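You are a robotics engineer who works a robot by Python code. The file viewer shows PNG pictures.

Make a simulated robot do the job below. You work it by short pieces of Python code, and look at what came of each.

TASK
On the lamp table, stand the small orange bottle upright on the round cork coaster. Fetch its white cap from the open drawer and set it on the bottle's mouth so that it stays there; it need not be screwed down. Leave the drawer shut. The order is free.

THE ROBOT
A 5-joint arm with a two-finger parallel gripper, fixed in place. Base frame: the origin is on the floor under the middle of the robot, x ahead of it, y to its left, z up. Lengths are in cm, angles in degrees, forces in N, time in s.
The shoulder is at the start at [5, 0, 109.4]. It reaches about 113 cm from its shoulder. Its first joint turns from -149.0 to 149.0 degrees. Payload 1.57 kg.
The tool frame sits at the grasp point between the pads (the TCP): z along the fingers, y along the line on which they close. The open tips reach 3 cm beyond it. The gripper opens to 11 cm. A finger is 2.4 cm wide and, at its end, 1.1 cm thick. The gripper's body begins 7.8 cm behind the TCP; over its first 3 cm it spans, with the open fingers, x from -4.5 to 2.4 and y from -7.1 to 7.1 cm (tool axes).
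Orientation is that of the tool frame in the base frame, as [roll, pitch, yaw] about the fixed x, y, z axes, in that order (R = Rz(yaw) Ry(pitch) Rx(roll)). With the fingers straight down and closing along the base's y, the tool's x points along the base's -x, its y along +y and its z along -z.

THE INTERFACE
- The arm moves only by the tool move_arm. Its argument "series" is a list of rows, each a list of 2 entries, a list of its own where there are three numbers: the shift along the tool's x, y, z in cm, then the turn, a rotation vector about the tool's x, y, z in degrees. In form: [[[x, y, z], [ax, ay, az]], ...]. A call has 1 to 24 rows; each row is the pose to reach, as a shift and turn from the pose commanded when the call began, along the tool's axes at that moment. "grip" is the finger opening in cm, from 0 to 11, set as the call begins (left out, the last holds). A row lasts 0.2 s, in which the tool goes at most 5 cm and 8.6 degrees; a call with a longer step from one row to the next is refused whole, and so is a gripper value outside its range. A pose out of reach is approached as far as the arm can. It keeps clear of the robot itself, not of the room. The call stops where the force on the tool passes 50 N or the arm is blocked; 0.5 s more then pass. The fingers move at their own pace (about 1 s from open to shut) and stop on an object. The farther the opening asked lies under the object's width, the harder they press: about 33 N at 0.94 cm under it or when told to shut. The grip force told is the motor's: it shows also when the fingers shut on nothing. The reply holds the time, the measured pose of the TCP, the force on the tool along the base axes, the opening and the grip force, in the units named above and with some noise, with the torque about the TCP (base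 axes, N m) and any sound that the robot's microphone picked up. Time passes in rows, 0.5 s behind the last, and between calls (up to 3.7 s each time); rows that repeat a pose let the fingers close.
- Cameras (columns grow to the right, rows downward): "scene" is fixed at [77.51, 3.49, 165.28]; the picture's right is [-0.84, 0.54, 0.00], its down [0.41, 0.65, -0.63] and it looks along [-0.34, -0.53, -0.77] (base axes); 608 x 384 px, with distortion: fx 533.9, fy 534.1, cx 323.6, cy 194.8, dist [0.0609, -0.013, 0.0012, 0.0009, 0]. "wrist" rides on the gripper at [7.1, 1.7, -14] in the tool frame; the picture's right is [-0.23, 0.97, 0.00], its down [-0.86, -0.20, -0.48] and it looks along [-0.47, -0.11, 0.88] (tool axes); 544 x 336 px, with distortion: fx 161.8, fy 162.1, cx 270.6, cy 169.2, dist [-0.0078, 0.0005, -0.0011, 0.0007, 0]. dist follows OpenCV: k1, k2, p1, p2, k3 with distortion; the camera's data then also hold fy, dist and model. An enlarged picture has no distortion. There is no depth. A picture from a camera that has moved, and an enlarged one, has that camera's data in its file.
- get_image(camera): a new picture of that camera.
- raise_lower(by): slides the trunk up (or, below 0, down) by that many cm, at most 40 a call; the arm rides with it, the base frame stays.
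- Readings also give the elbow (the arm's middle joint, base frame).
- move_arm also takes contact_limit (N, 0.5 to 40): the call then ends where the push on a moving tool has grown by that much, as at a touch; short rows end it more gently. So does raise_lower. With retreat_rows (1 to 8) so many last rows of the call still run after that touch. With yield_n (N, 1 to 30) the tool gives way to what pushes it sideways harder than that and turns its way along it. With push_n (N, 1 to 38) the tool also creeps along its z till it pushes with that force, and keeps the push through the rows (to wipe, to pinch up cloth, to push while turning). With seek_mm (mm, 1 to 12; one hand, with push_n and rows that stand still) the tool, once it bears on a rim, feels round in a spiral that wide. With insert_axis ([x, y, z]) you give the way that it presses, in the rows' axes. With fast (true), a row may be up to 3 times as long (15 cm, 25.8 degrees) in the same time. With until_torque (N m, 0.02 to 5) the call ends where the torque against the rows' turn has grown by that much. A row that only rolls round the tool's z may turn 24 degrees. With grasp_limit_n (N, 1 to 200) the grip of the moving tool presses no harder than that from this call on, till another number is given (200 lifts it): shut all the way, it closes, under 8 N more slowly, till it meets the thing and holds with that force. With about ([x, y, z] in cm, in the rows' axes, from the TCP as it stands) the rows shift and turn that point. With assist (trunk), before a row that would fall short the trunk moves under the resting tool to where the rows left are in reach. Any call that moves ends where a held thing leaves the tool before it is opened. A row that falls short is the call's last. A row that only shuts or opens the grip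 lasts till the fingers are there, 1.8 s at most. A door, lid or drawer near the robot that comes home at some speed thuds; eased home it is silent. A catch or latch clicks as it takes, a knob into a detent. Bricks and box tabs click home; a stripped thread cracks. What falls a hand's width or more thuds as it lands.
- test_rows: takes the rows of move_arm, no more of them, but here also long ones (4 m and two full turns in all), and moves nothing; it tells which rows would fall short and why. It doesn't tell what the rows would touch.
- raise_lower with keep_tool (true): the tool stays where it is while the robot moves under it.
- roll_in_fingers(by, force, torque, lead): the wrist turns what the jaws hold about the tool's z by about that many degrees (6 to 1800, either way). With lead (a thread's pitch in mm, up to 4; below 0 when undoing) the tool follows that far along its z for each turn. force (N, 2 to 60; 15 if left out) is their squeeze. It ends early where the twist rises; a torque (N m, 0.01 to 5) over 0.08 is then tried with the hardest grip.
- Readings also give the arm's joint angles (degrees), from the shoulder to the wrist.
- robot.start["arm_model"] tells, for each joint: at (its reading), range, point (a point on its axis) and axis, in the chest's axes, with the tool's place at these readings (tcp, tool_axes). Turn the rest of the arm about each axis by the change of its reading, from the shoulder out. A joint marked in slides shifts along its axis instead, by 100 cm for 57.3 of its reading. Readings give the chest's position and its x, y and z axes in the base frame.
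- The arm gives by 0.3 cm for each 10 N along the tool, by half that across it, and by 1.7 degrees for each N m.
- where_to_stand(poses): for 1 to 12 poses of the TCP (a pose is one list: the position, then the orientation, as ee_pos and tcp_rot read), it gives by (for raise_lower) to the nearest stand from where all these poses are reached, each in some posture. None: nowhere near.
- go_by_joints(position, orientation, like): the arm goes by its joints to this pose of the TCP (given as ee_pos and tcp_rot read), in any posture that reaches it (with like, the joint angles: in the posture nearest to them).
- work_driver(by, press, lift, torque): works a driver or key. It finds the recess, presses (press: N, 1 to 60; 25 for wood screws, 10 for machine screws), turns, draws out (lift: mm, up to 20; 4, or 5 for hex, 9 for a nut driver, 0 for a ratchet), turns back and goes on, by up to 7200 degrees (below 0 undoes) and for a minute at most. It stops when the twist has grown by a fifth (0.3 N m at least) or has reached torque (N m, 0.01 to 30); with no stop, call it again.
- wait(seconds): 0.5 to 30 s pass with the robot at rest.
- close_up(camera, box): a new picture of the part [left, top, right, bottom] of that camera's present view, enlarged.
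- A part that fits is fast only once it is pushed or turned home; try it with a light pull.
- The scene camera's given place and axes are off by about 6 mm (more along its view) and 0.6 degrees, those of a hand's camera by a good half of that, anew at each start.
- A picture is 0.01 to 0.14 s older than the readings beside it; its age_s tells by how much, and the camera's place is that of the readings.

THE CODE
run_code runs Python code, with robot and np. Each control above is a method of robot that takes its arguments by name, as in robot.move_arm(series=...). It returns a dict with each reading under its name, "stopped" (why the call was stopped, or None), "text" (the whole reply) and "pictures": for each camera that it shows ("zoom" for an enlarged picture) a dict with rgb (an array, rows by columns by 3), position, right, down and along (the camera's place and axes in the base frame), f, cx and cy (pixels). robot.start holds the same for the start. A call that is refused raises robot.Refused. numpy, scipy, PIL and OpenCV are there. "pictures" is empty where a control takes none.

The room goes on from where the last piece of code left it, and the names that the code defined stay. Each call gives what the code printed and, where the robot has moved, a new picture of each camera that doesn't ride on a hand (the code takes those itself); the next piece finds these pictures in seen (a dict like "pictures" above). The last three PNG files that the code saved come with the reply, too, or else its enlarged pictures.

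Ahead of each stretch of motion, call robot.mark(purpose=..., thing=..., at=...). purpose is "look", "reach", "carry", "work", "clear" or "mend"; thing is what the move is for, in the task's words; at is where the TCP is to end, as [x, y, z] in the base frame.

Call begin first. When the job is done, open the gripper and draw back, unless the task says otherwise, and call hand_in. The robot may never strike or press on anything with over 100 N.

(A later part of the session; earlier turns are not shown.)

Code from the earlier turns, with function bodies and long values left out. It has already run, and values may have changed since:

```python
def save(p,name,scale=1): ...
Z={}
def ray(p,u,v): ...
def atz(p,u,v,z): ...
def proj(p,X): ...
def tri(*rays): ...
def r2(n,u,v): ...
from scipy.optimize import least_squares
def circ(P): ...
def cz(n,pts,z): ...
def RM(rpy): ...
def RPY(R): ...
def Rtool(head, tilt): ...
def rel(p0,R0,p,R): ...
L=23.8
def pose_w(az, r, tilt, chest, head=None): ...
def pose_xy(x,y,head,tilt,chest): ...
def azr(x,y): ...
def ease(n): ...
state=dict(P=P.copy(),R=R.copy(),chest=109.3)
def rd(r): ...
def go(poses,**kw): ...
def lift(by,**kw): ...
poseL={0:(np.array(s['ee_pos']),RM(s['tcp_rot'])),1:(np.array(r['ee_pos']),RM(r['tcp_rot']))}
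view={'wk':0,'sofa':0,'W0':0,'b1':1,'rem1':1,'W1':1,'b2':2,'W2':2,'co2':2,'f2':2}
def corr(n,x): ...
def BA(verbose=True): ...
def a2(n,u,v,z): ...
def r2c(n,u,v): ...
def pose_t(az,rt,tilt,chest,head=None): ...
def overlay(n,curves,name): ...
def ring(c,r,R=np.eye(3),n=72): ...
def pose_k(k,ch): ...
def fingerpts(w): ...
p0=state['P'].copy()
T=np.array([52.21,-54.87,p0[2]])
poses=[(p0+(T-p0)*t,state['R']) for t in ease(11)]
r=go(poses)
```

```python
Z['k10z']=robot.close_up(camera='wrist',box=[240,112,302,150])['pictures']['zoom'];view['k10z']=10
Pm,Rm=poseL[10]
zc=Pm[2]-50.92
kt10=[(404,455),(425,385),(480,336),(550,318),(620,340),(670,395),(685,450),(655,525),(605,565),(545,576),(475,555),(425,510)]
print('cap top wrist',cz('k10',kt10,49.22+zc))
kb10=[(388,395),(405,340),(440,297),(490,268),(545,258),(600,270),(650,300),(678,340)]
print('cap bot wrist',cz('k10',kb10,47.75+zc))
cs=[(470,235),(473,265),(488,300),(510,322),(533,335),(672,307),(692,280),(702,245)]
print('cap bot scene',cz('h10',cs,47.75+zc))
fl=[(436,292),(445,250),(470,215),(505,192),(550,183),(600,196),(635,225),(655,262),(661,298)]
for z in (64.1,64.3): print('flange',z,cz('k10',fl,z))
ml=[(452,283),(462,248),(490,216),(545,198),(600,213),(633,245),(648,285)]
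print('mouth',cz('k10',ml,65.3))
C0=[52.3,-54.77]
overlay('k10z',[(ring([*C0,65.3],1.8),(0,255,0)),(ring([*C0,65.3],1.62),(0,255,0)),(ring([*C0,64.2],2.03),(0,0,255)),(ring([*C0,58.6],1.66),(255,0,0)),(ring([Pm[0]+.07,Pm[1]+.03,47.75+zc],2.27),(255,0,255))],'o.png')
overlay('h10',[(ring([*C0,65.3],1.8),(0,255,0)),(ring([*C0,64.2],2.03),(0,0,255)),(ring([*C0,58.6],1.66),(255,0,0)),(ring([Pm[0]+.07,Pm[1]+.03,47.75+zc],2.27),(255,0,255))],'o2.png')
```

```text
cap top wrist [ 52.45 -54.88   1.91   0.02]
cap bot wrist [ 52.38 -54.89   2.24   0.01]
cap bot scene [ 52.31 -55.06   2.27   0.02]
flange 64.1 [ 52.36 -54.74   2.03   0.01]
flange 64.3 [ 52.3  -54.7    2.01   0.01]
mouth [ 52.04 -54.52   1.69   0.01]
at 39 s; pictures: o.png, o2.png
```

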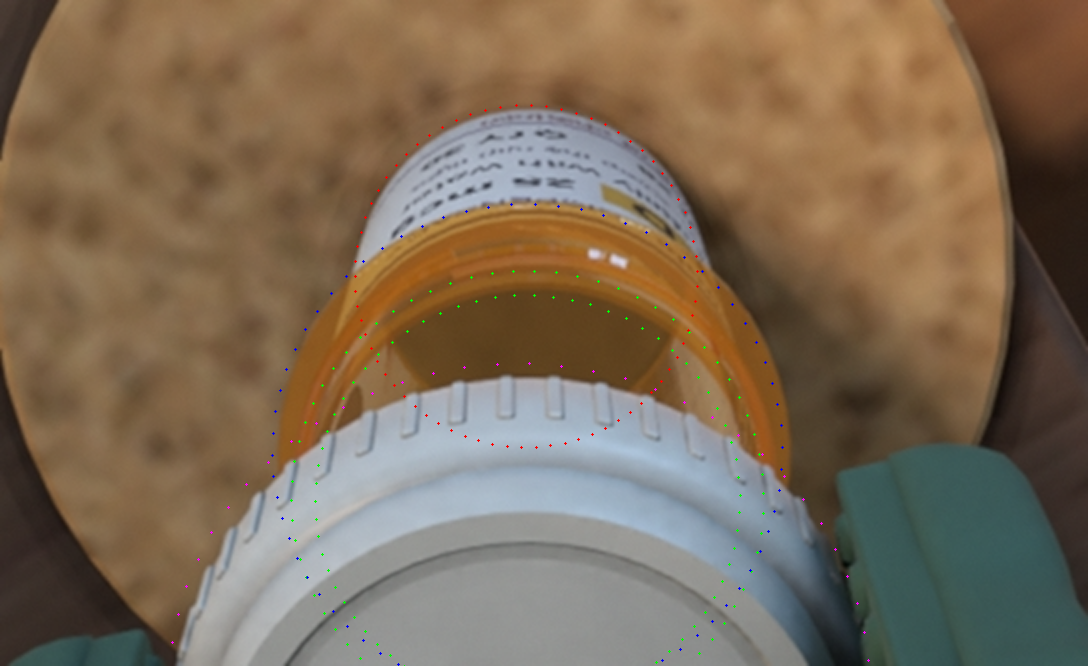

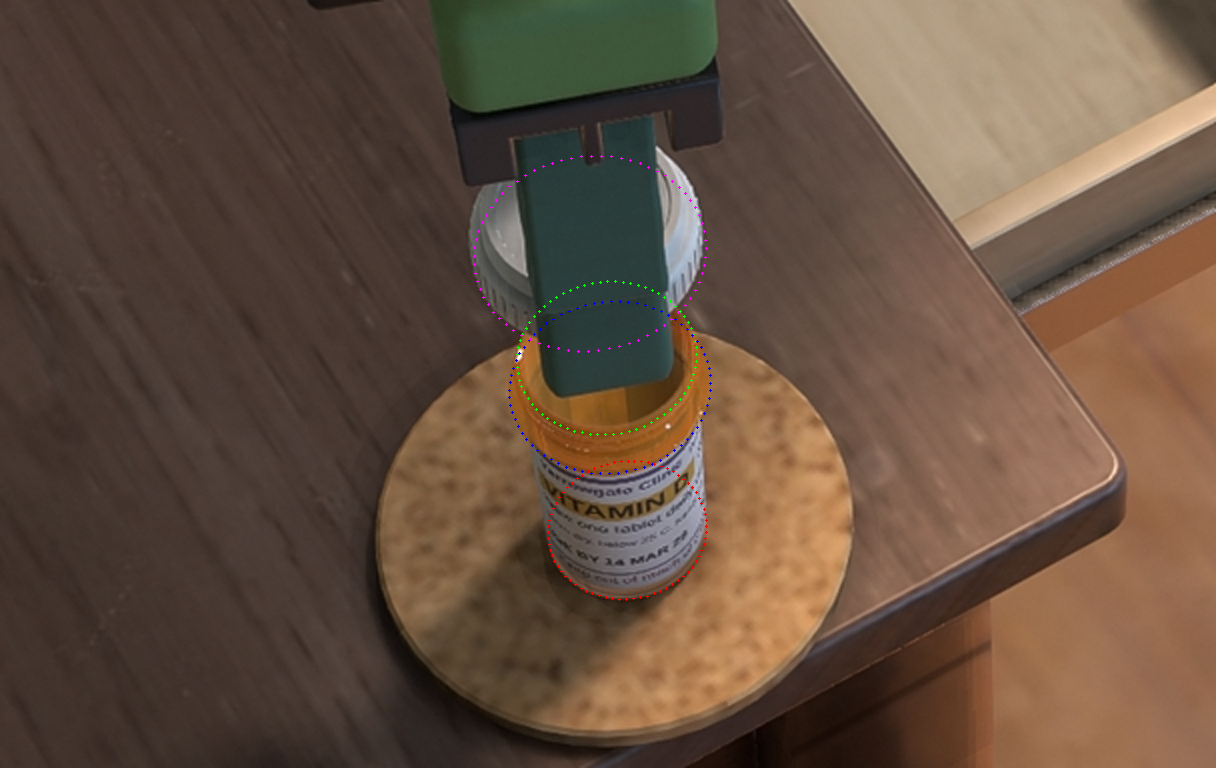

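```python
r=go([(state['P']+[-0.07,0.165,0],state['R'])])
r=lift(-3.05)
poseL[11]=(np.array(r['ee_pos']),RM(r['tcp_rot']))
Z['k11']=robot.close_up(camera='wrist',box=[225,112,320,171])['pictures']['zoom'];view['k11']=11;save(Z['k11'],'k11.png',2)
Z['h11']=robot.close_up(camera='scene',box=[253,240,313,290])['pictures']['zoom'];save(Z['h11'],'h11.png',2)
```

```text
{'time_s': 39.1, 'ee_pos': [52.17, -54.82, 72.18], 'tcp_rot': [179.9, 0.0, 160.0], 'force': [-0.3, -0.8, -0.4], 'width': 4.3, 'grasp_force': 10.1, 'joint angles': [49.3, 0.0, 0.0, 11.6, 0.2, -90.0, -29.3], 'chest position': [-0.03, 0.05, 95.98], 'stopped': None}
cmd [ 52.14 -54.7   72.14] err [ 0.03 -0.12  0.04] [ 0.09 -0.03 -0.  ]
{'time_s': 40.1, 'ee_pos': [52.17, -54.7, 69.15], 'tcp_rot': [179.9, 0.0, 160.0], 'force': [-1.2, -0.9, 0.0], 'width': 4.3, 'grasp_force': 9.9, 'joint angles': [49.3, 0.0, 0.0, 11.6, 0.2, -90.0, -29.3], 'chest position': [0.07, -0.08, 92.94], 'stopped': None}
cmd [ 52.14 -54.7   69.09] err [0.03 0.   0.06]
at 40 s; pictures: scene, k11.png, h11.png
```

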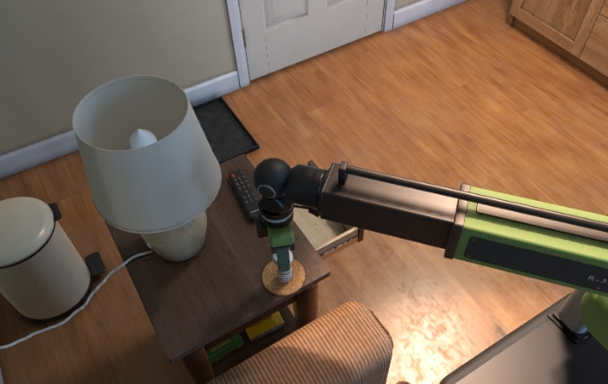

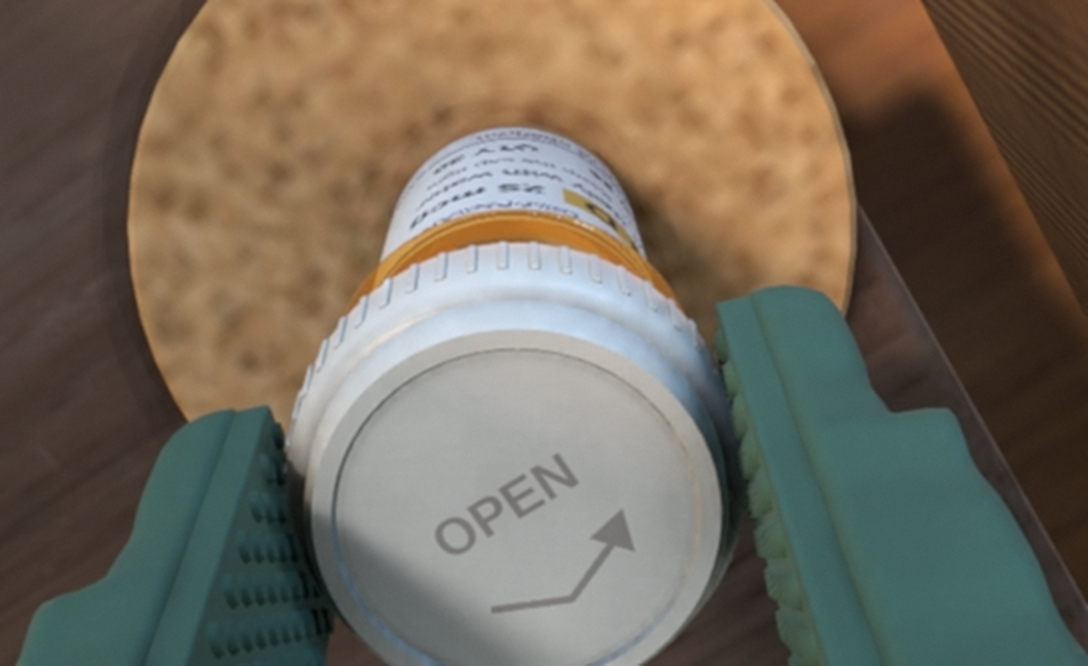

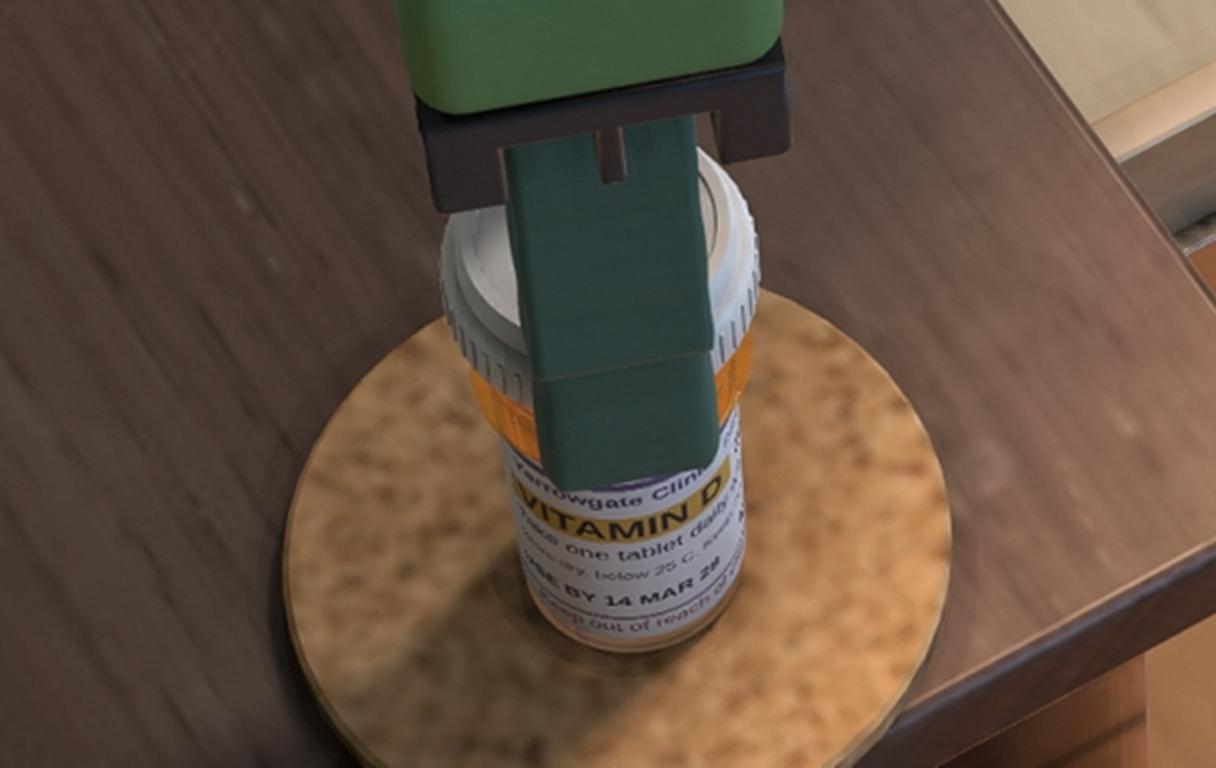

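```python
Pm,Rm=poseL[11];zc=Pm[2]-50.92
def fixr(n,pts,z,rad):
    Pp=np.array([a2(n,u,v,z)[:2] for u,v in pts]);c=circ(Pp)
    s_=least_squares(lambda c:np.linalg.norm(Pp-c,axis=1)-rad,c[:2]);return s_.x,c
kt11=[(310,515),(335,420),(410,355),(510,329),(620,358),(695,430),(722,510),(705,590),(660,650),(365,645),(325,585)]
print('cap top',fixr('k11',kt11,49.22+zc,1.91))
print('cap bot',fixr('k11',[(288,440),(305,375),(340,318),(400,272),(460,249),(520,241),(590,253),(650,283),(695,325)],47.75+zc,2.25))
print('flange',fixr('k11',[(350,305),(380,265),(420,235),(470,215),(520,210),(570,217),(620,240),(660,275),(675,297)],64.2,2.02))
print('body',fixr('k11',[(400,197),(430,158),(470,134),(515,126),(560,134),(600,162),(628,200)],58.9,1.68))
print('scene cap',fixr('h11',[(441,285),(447,320),(465,360),(495,390),(530,408),(722,368),(745,335),(759,295)],47.75+zc,2.27))
print('scene flange',fixr('h11',[(471,378),(480,405),(500,433),(538,462),(722,425),(742,398),(752,365)],64.2,2.03))
```

```text
cap top (array([ 52.22, -54.75]), array([ 52.22, -54.75,   1.93,   0.01]))
cap bot (array([ 52.19, -54.73]), array([ 52.22, -54.75,   2.28,   0.01]))
flange (array([ 52.15, -54.7 ]), array([ 52.15, -54.69,   2.02,   0.  ]))
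body (array([ 52.15, -54.72]), array([ 52.14, -54.71,   1.67,   0.01]))
scene cap (array([ 52.27, -54.86]), array([ 52.27, -54.86,   2.27,   0.01]))
scene flange (array([ 52.29, -54.76]), array([ 52.27, -54.78,   2.04,   0.01]))
at 40 s; pictures: none, as the robot has not moved
```

```python
r=lift(-2.1,contact_limit=3)
poseL[12]=(np.array(r['ee_pos']),RM(r['tcp_rot']))
Z['k12']=robot.close_up(camera='wrist',box=[225,112,320,171])['pictures']['zoom'];view['k12']=12;save(Z['k12'],'k12.png',2)
Z['h12']=robot.close_up(camera='scene',box=[253,240,313,290])['pictures']['zoom'];save(Z['h12'],'h12.png',2)
```

```text
{'time_s': 41.9, 'ee_pos': [52.16, -54.64, 67.65], 'tcp_rot': [179.9, 0.0, 160.0], 'force': [-0.2, -0.2, -1.0], 'width': 4.31, 'grasp_force': 9.6, 'joint angles': [49.3, 0.0, 0.0, 11.6, 0.1, -90.0, -29.3], 'chest position': [0.1, -0.02, 91.48], 'stopped': 'the force on the tool changed by as much as was asked; the commanded pose is now the measured one'}
time_s: 41.9
ee_pos: [52.16, -54.64, 67.65]
tcp_rot: [179.9, 0.0, 160.0]
force: [-0.2, -0.2, -1.0]
ft_torque: [-0.04, 0.0, -0.01]
width: 4.31
grasp_force: 9.6
joint angles: [49.3, 0.0, 0.0, 11.6, 0.1, -90.0, -29.3]
elbow: [45.75, -47.23, 91.24]
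trunk travel left (down, up): [-41.0, 56.0]
chest position: [0.1, -0.02, 91.48]
chest axes: [[1.0, 0.0, 0.0001], [0.0, 1.0, 0.0], [-0.0001, 0.0, 1.0]]
stopped: the force on the tool changed by as much as was asked; the commanded pose is now the measured one
cmd [ 52.14 -54.7   67.63] err [0.02 0.06 0.02]
at 42 s; pictures: scene, k12.png, h12.png
```

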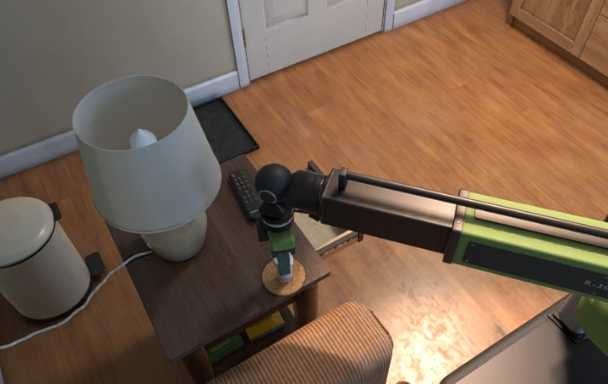

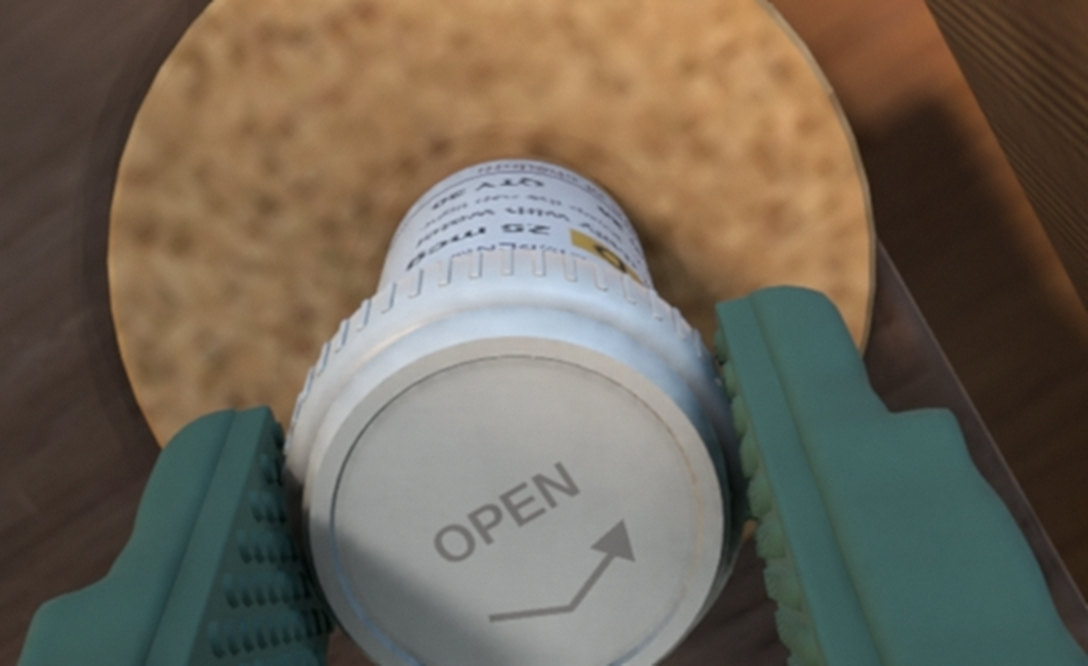

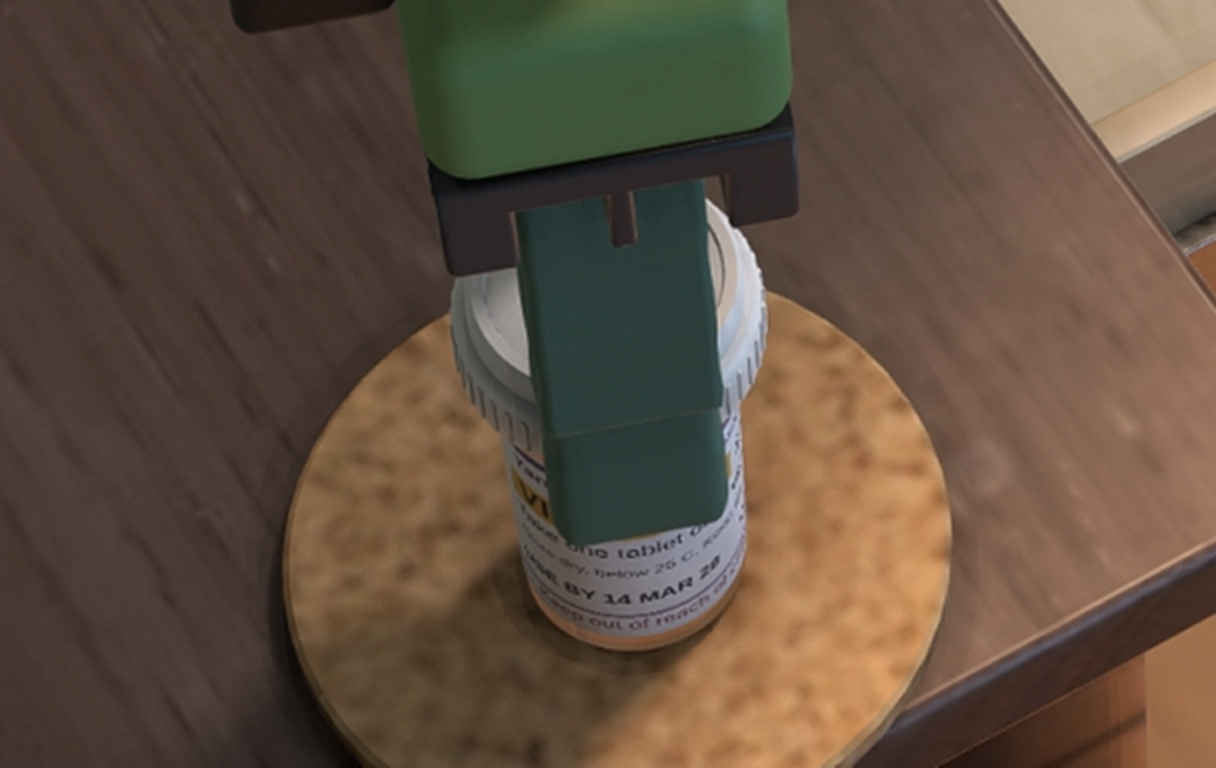

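```python
state['P']=np.array(r['ee_pos']);state['R']=RM(r['tcp_rot'])
CH=state['P'][2]+L-0.04
p0=state['P'].copy();T=p0+6.0*np.array([np.cos(np.radians(160)),np.sin(np.radians(160)),0])
robot.mark(purpose='clear',thing='white cap',at=[float(v) for v in T])
r=go([(state['P'],state['R'])],grip=7.0)
assert r['width']>6.7
r=go([(p0+(T-p0)*t,state['R']) for t in ease(4)])
poseL[13]=(np.array(r['ee_pos']),RM(r['tcp_rot']))
Z['W13']=robot.get_image(camera='wrist')['pictures']['wrist'];view['W13']=13;save(Z['W13'],'w13.png',2)
Z['h13']=robot.close_up(camera='scene',box=[253,240,313,290])['pictures']['zoom'];save(Z['h13'],'h13.png',2)
```

```text
{'time_s': 42.5, 'ee_pos': [52.2, -54.69, 67.7], 'tcp_rot': [179.9, 0.0, 160.0], 'force': [-0.2, -0.6, -0.4], 'width': 7.0, 'grasp_force': 0.2, 'joint angles': [49.3, 0.0, 0.0, 11.6, 0.2, -90.0, -29.3], 'chest position': [0.12, 0.02, 91.51], 'stopped': None}
cmd [ 52.16 -54.64  67.65] err [ 0.04 -0.05  0.05] [0. 0. 0.]
{'time_s': 43.9, 'ee_pos': [46.42, -52.46, 67.63], 'tcp_rot': [179.9, 0.1, 160.0], 'force': [-1.1, 0.0, -0.3], 'width': 7.0, 'grasp_force': 0.0, 'joint angles': [51.8, 0.0, 0.0, 8.6, 0.2, -89.9, -31.8], 'chest position': [0.12, 0.02, 91.51], 'stopped': None}
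cmd [ 46.52 -52.59  67.65] err [-0.1   0.13 -0.02] [-0.03 -0.09  0.  ]
at 44 s; pictures: scene, w13.png, h13.png
```

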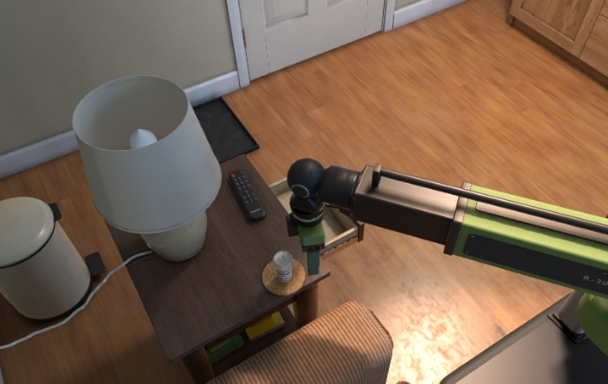

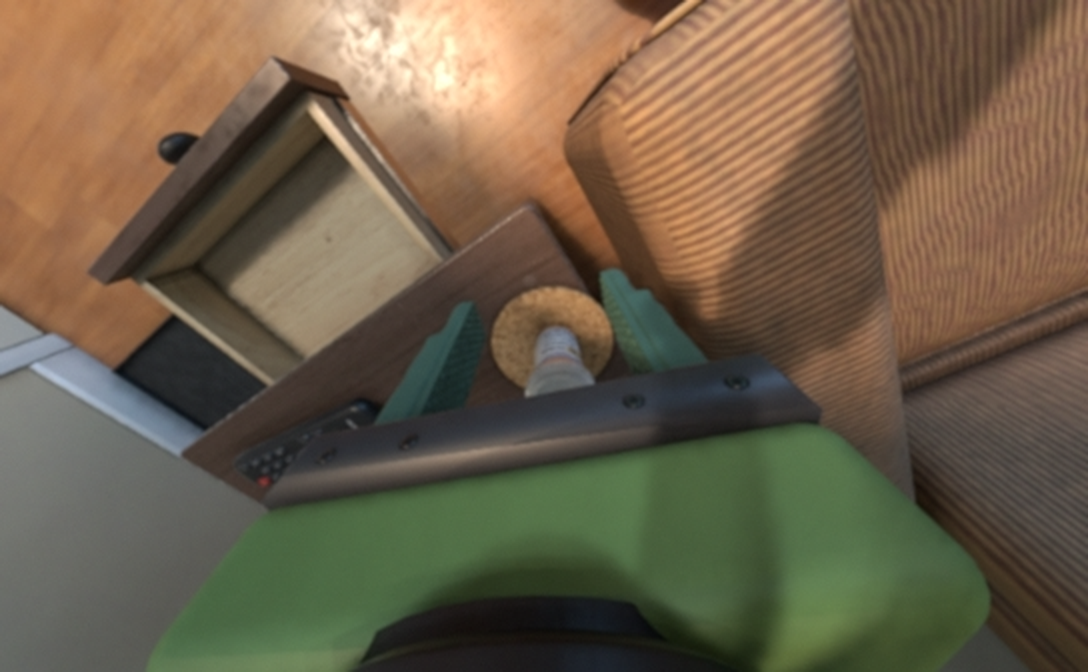

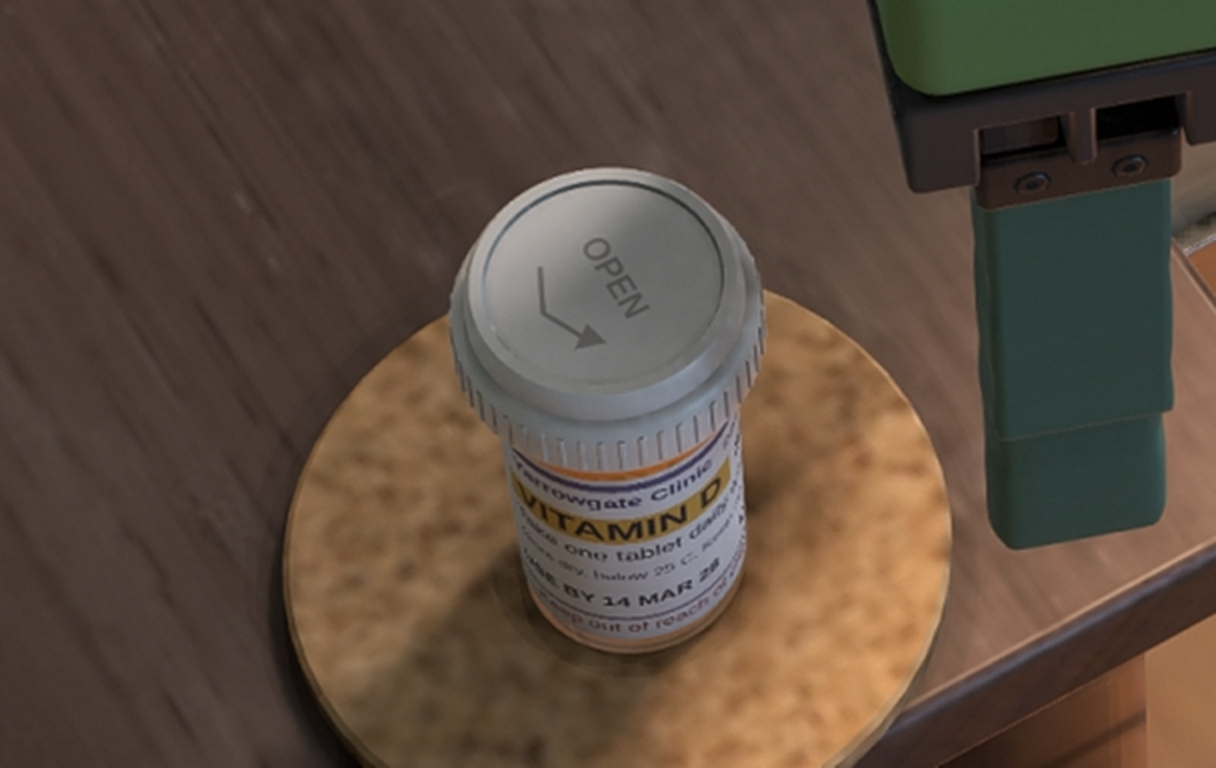

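```python
p0=state['P'].copy();T=np.array([18.2,-73.05])
poses=[pose_xy(*(p0[:2]+(T-p0[:2])*t),-20+20*t,30*t,CH) for t in ease(12)]
robot.mark(purpose='reach',thing='drawer',at=[18.2,-73.05,52.35])
r=go(poses,grip=0.3)
r=lift(52.35-state['P'][2])
poseL[14]=(np.array(r['ee_pos']),RM(r['tcp_rot']))
Z['W14']=robot.get_image(camera='wrist')['pictures']['wrist'];view['W14']=14;save(Z['W14'],'w14.png',2)
Z['k14']=robot.close_up(camera='wrist',box=[215,105,335,185])['pictures']['zoom'];view['k14']=14;save(Z['k14'],'k14.png',2)
Z['h14']=robot.close_up(camera='scene',box=[290,130,430,240])['pictures']['zoom'];save(Z['h14'],'h14.png',2)
```

```text
{'time_s': 46.9, 'ee_pos': [18.26, -73.02, 70.9], 'tcp_rot': [-179.9, 30.1, 180.0], 'force': [-0.6, 0.2, -0.2], 'width': 2.5, 'grasp_force': 0.1, 'joint angles': [88.9, 0.0, 0.0, 12.1, 30.0, -89.3, -89.1], 'chest position': [0.11, 0.02, 91.5], 'stopped': None}
cmd [ 18.2  -73.05  70.84] err [0.06 0.03 0.06] [-0.09 -0.1  -0.05]
{'time_s': 49.6, 'ee_pos': [18.16, -73.14, 52.35], 'tcp_rot': [179.9, 29.8, -179.9], 'force': [0.1, 0.8, 0.2], 'width': 0.38, 'grasp_force': 0.0, 'joint angles': [89.0, 0.0, 0.0, 12.1, 29.9, -89.6, -89.1], 'chest position': [0.01, 0.0, 73.01], 'stopped': None}
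cmd [ 18.2  -73.05  52.35] err [-0.04 -0.09  0.  ]
at 50 s; pictures: scene, w14.png, k14.png, h14.png
```

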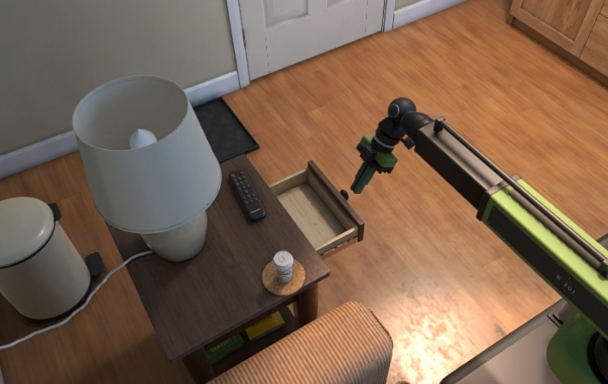

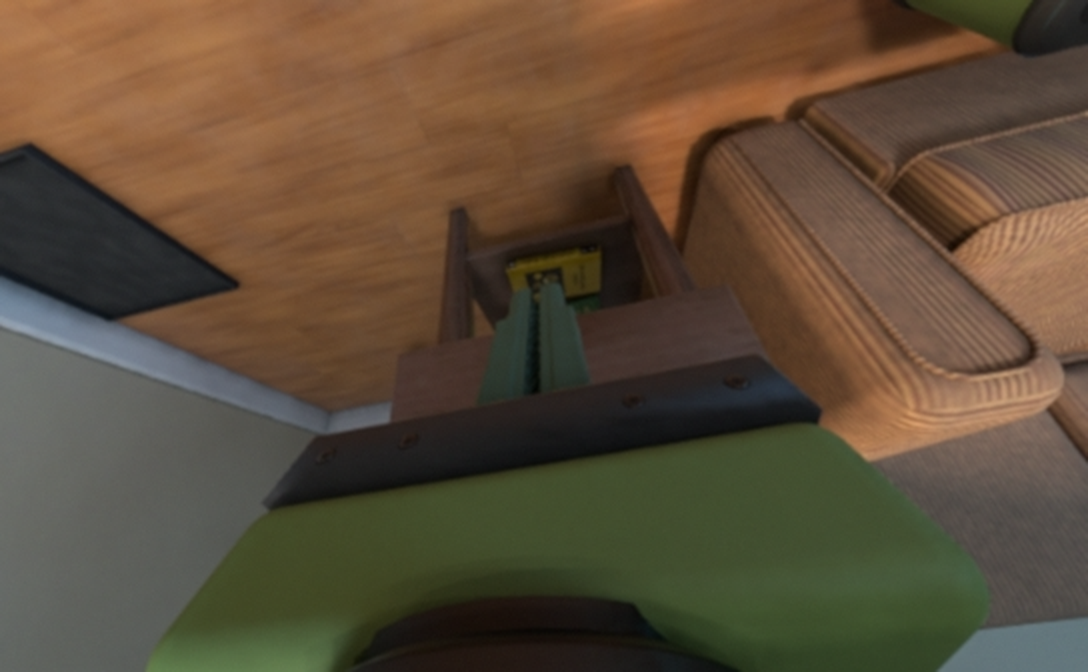

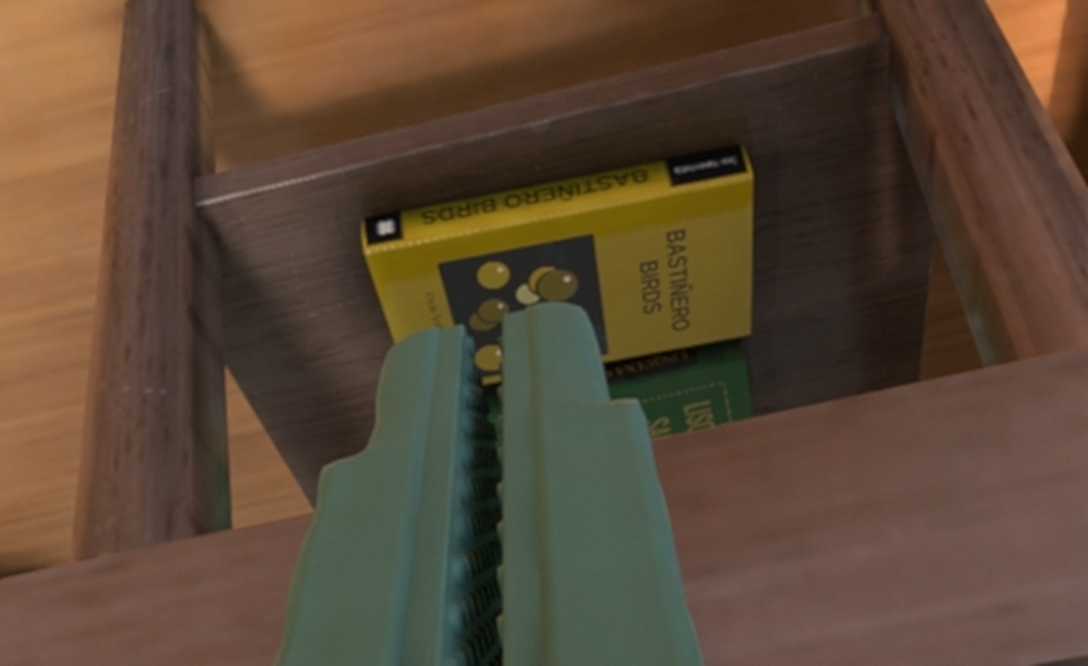

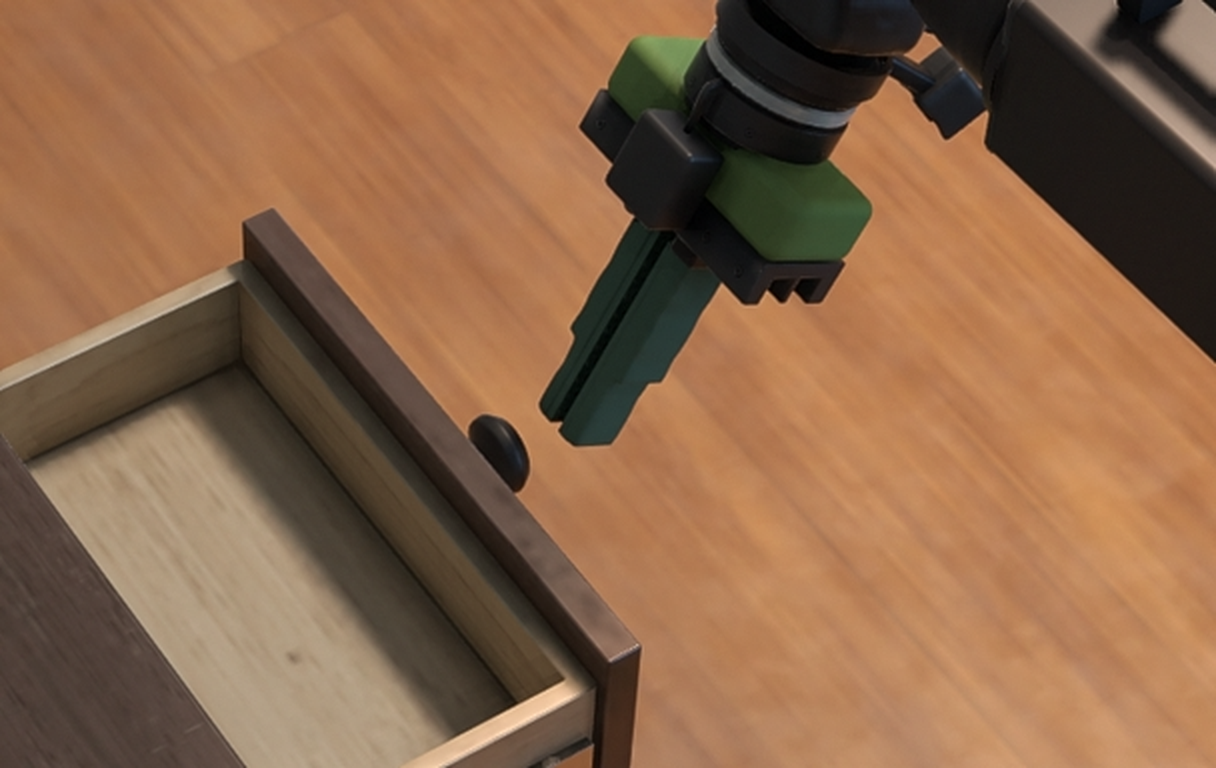

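```python
o,d=r2c('leg',815,250);print('leg edge',[o+d*(y-o[1])/d[1] for y in (-52.5,-53,-53.5)])
p0=state['P'].copy()
xs=np.cumsum([0.7,0.7,0.5,0.5,0.7,1.0,1.3,1.5,1.5,1.5,1.5,1.4,1.2,1.0,0.8,0.6])
robot.mark(purpose='work',thing='drawer',at=[38.0,-73.05,52.35])
r=go([(p0+[x,0,0],state['R']) for x in xs])
print(r['text'])
poseL[15]=(np.array(r['ee_pos']),RM(r['tcp_rot']))
Z['k15']=robot.close_up(camera='wrist',box=[150,90,420,240])['pictures']['zoom'];view['k15']=15;save(Z['k15'],'k15.png',2)
Z['h15']=robot.close_up(camera='scene',box=[230,150,380,300])['pictures']['zoom'];save(Z['h15'],'h15.png',2)
```

```text
leg edge [array([ 44.94, -52.5 ,  47.93]), array([ 44.65, -53.  ,  46.89]), array([ 44.36, -53.5 ,  45.85])]
{'time_s': 53.2, 'ee_pos': [34.42, -73.03, 52.31], 'tcp_rot': [179.9, 29.8, -179.9], 'force': [-2.3, -0.4, -0.9], 'width': 0.37, 'grasp_force': 0.1, 'joint angles': [76.4, 0.0, 0.0, 13.3, 29.2, -83.3, -78.1], 'chest position': [0.01, -0.01, 73.0], 'stopped': None}
cmd [ 34.6  -73.05  52.35] err [-0.18  0.02 -0.04] [0.09 0.2  0.15]
time_s: 53.2
ee_pos: [34.42, -73.03, 52.31]
tcp_rot: [179.9, 29.8, -179.9]
force: [-2.3, -0.4, -0.9]
ft_torque: [-0.03, 0.08, 0.02]
width: 0.37
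grasp_force: 0.1
joint angles: [76.4, 0.0, 0.0, 13.3, 29.2, -83.3, -78.1]
elbow: [20.14, -63.59, 73.11]
joints allow a turn about the tool's z of: [250.0, -90.0]
trunk travel left (down, up): [-22.5, 74.5]
chest position: [0.01, -0.01, 73.0]
chest axes: [[1.0, 0.0, 0.0003], [0.0, 1.0, 0.0001], [-0.0003, -0.0001, 1.0]]
at 53 s; pictures: scene, k15.png, h15.png
```

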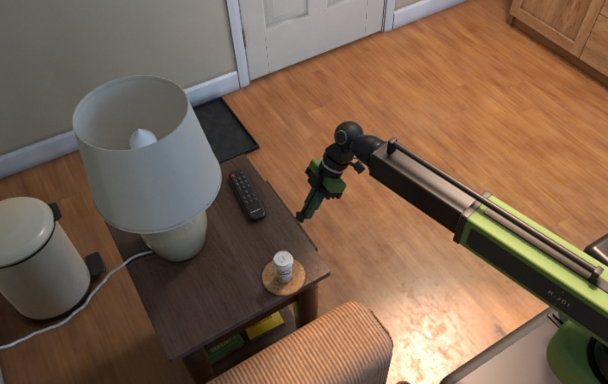

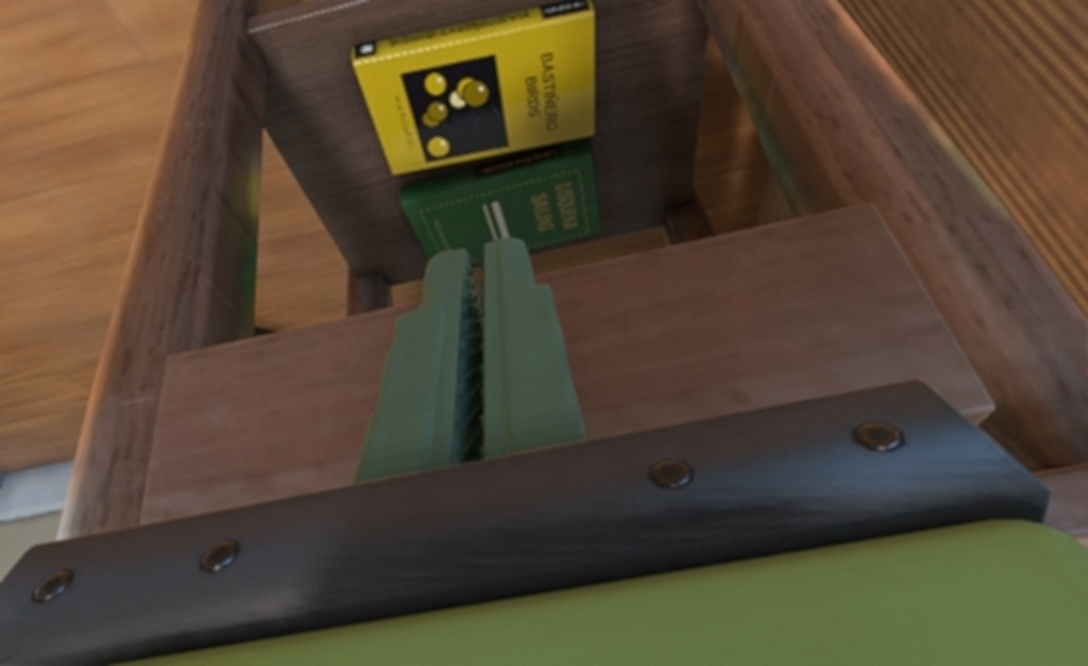

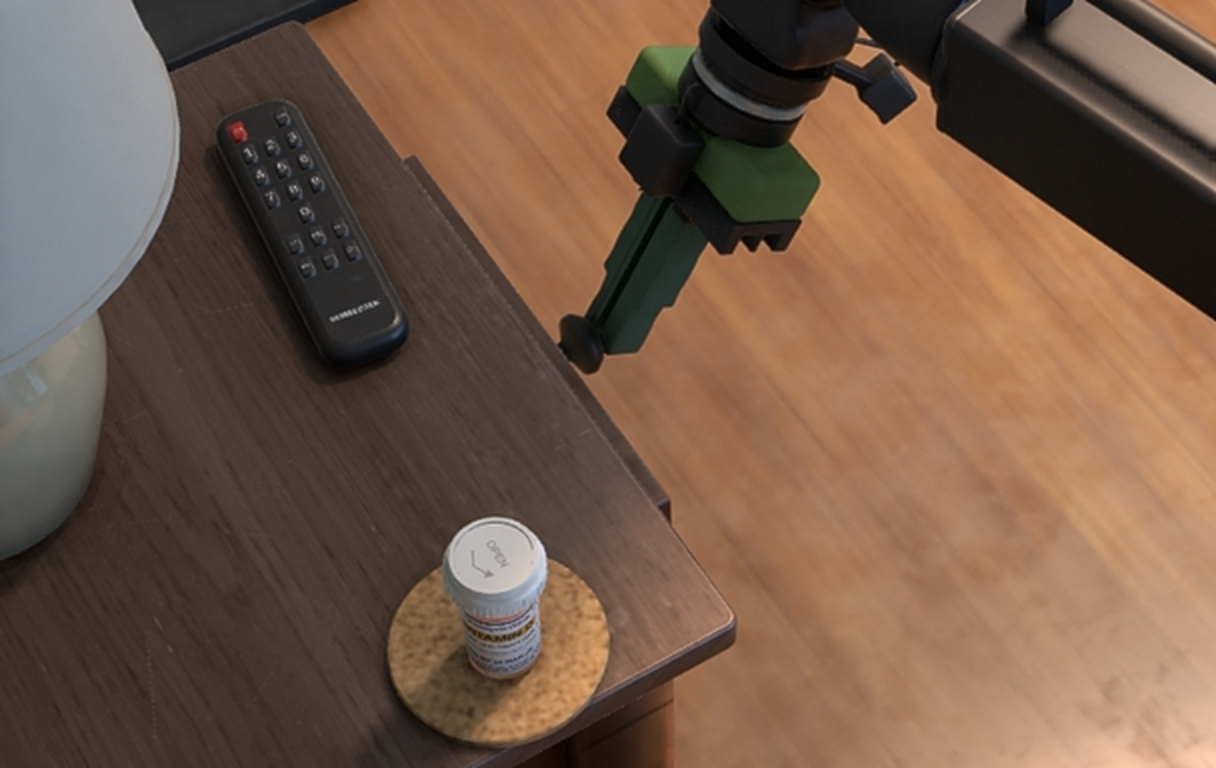

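```python
print(a2('h15',414,156,54.3),a2('h15',669,499,54.3))
p0=state['P'].copy()
xs=np.cumsum([0.45]*5+[0.3]*3+[0.2]*14)
r=go([(p0+[x,0,0],state['R']) for x in xs],contact_limit=7)
poseL[16]=(np.array(r['ee_pos']),RM(r['tcp_rot']))
Z['k16']=robot.close_up(camera='wrist',box=[150,90,420,240])['pictures']['zoom'];view['k16']=16;save(Z['k16'],'k16.png',2)
Z['h16']=robot.close_up(camera='scene',box=[230,150,380,300])['pictures']['zoom'];save(Z['h16'],'h16.png',2)
```

```text
[ 40.46 -86.09  54.3 ] [ 40.45 -60.01  54.3 ]
{'time_s': 58.4, 'ee_pos': [40.18, -73.17, 52.59], 'tcp_rot': [179.9, 29.7, -179.9], 'force': [-0.9, -0.2, -1.7], 'width': 0.38, 'grasp_force': 0.0, 'joint angles': [72.3, 0.0, 0.0, 14.2, 28.6, -81.4, -74.5], 'chest position': [-0.06, 0.04, 73.12], 'stopped': "stopped in row 22: the force on the tool changed by as much as was asked; the commanded pose now lies on the row's line, as far along as the tool got"}
time_s: 58.4
ee_pos: [40.18, -73.17, 52.59]
tcp_rot: [179.9, 29.7, -179.9]
force: [-0.9, -0.2, -1.7]
ft_torque: [-0.03, 0.05, 0.0]
width: 0.38
grasp_force: 0.0
joint angles: [72.3, 0.0, 0.0, 14.2, 28.6, -81.4, -74.5]
elbow: [25.6, -63.51, 73.04]
joints allow a turn about the tool's z of: [240.0, -90.0]
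trunk travel left (down, up): [-22.6, 74.4]
chest position: [-0.06, 0.04, 73.12]
chest axes: [[1.0, 0.0, 0.0002], [0.0, 1.0, 0.0001], [-0.0002, -0.0001, 1.0]]
heard: click
stopped in row 22: the force on the tool changed by as much as was asked; the commanded pose now lies on the row's line, as far along as the tool got
cmd [ 40.18 -73.17  52.59] err [0. 0. 0.] [0. 0. 0.]
at 58 s; pictures: scene, k16.png, h16.png
```

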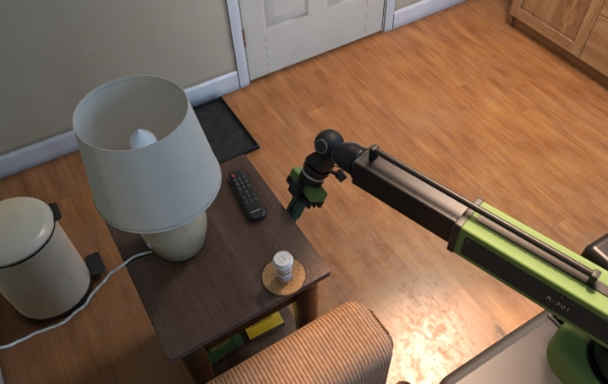

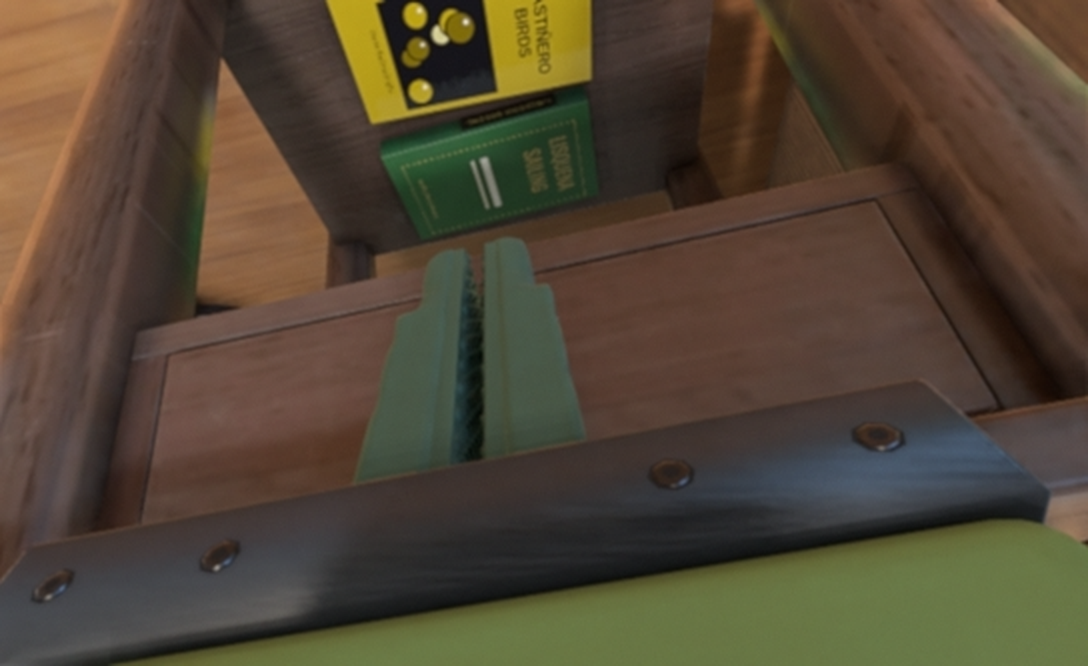

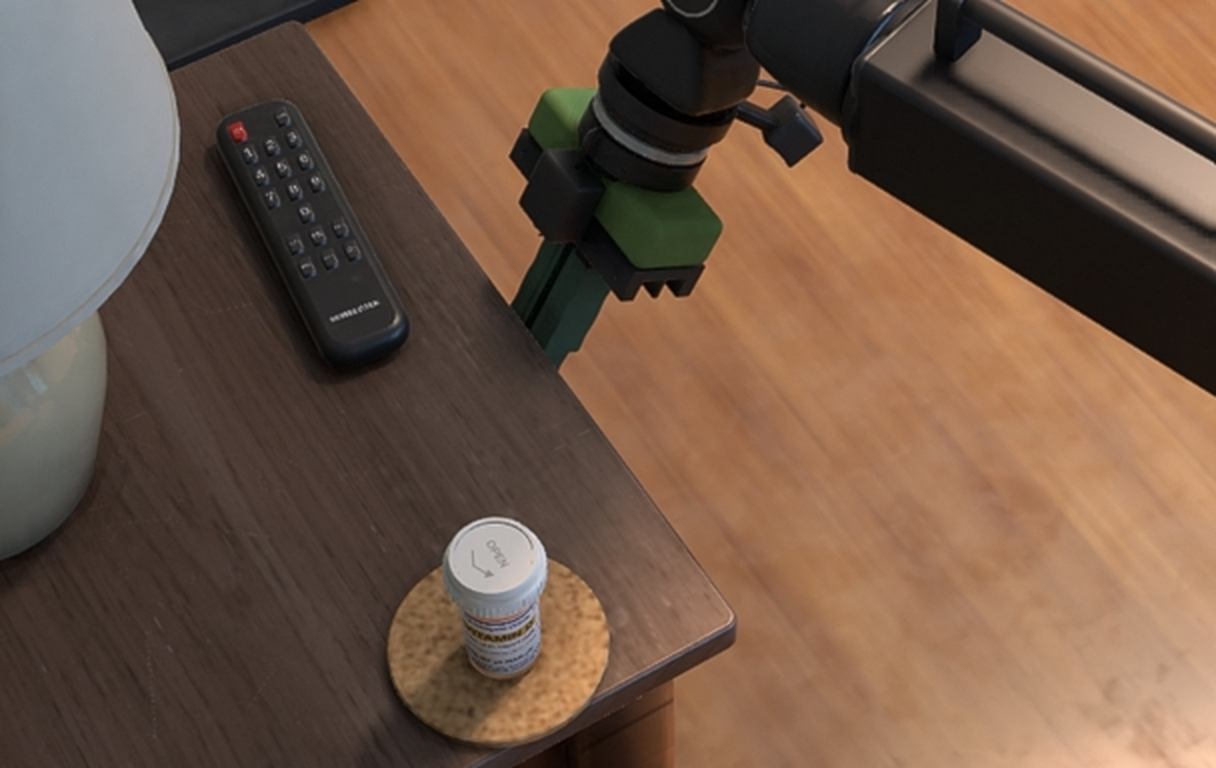

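```python
state['P']=np.array([40.18,-73.05,52.45]);state['R']=Rtool(0,30)
p0=state['P'].copy()
robot.mark(purpose='clear',thing='drawer',at=[25.2,-73.05,52.45])
r=go([(p0+[-15*t,0,0],state['R']) for t in ease(7)],grip=8.0)
Z['k17']=robot.close_up(camera='wrist',box=[180,110,380,220])['pictures']['zoom'];save(Z['k17'],'k17.png',2)
Z['h17']=robot.close_up(camera='scene',box=[253,240,313,290])['pictures']['zoom'];save(Z['h17'],'h17.png',2)
Z['all']=robot.close_up(camera='scene',box=[60,70,420,370])['pictures']['zoom'];save(Z['all'],'all.png',2)
print(np.abs(Z['h17']['rgb'].astype(float)[60:330,220:390]-Z['h13']['rgb'].astype(float)[60:330,220:390]).mean())
```

```text
{'time_s': 60.6, 'ee_pos': [25.07, -73.21, 52.41], 'tcp_rot': [-180.0, 29.8, -179.9], 'force': [-0.6, 0.3, 0.6], 'width': 7.97, 'grasp_force': 0.1, 'joint angles': [83.5, 0.0, 0.0, 12.4, 29.8, -86.8, -84.4], 'chest position': [-0.07, 0.04, 73.13], 'stopped': None}
cmd [ 25.18 -73.05  52.45] err [-0.11 -0.16 -0.04] [-0.   0.2  0.1]
22.15664488017429
at 61 s; pictures: scene, k17.png, h17.png, all.png
```

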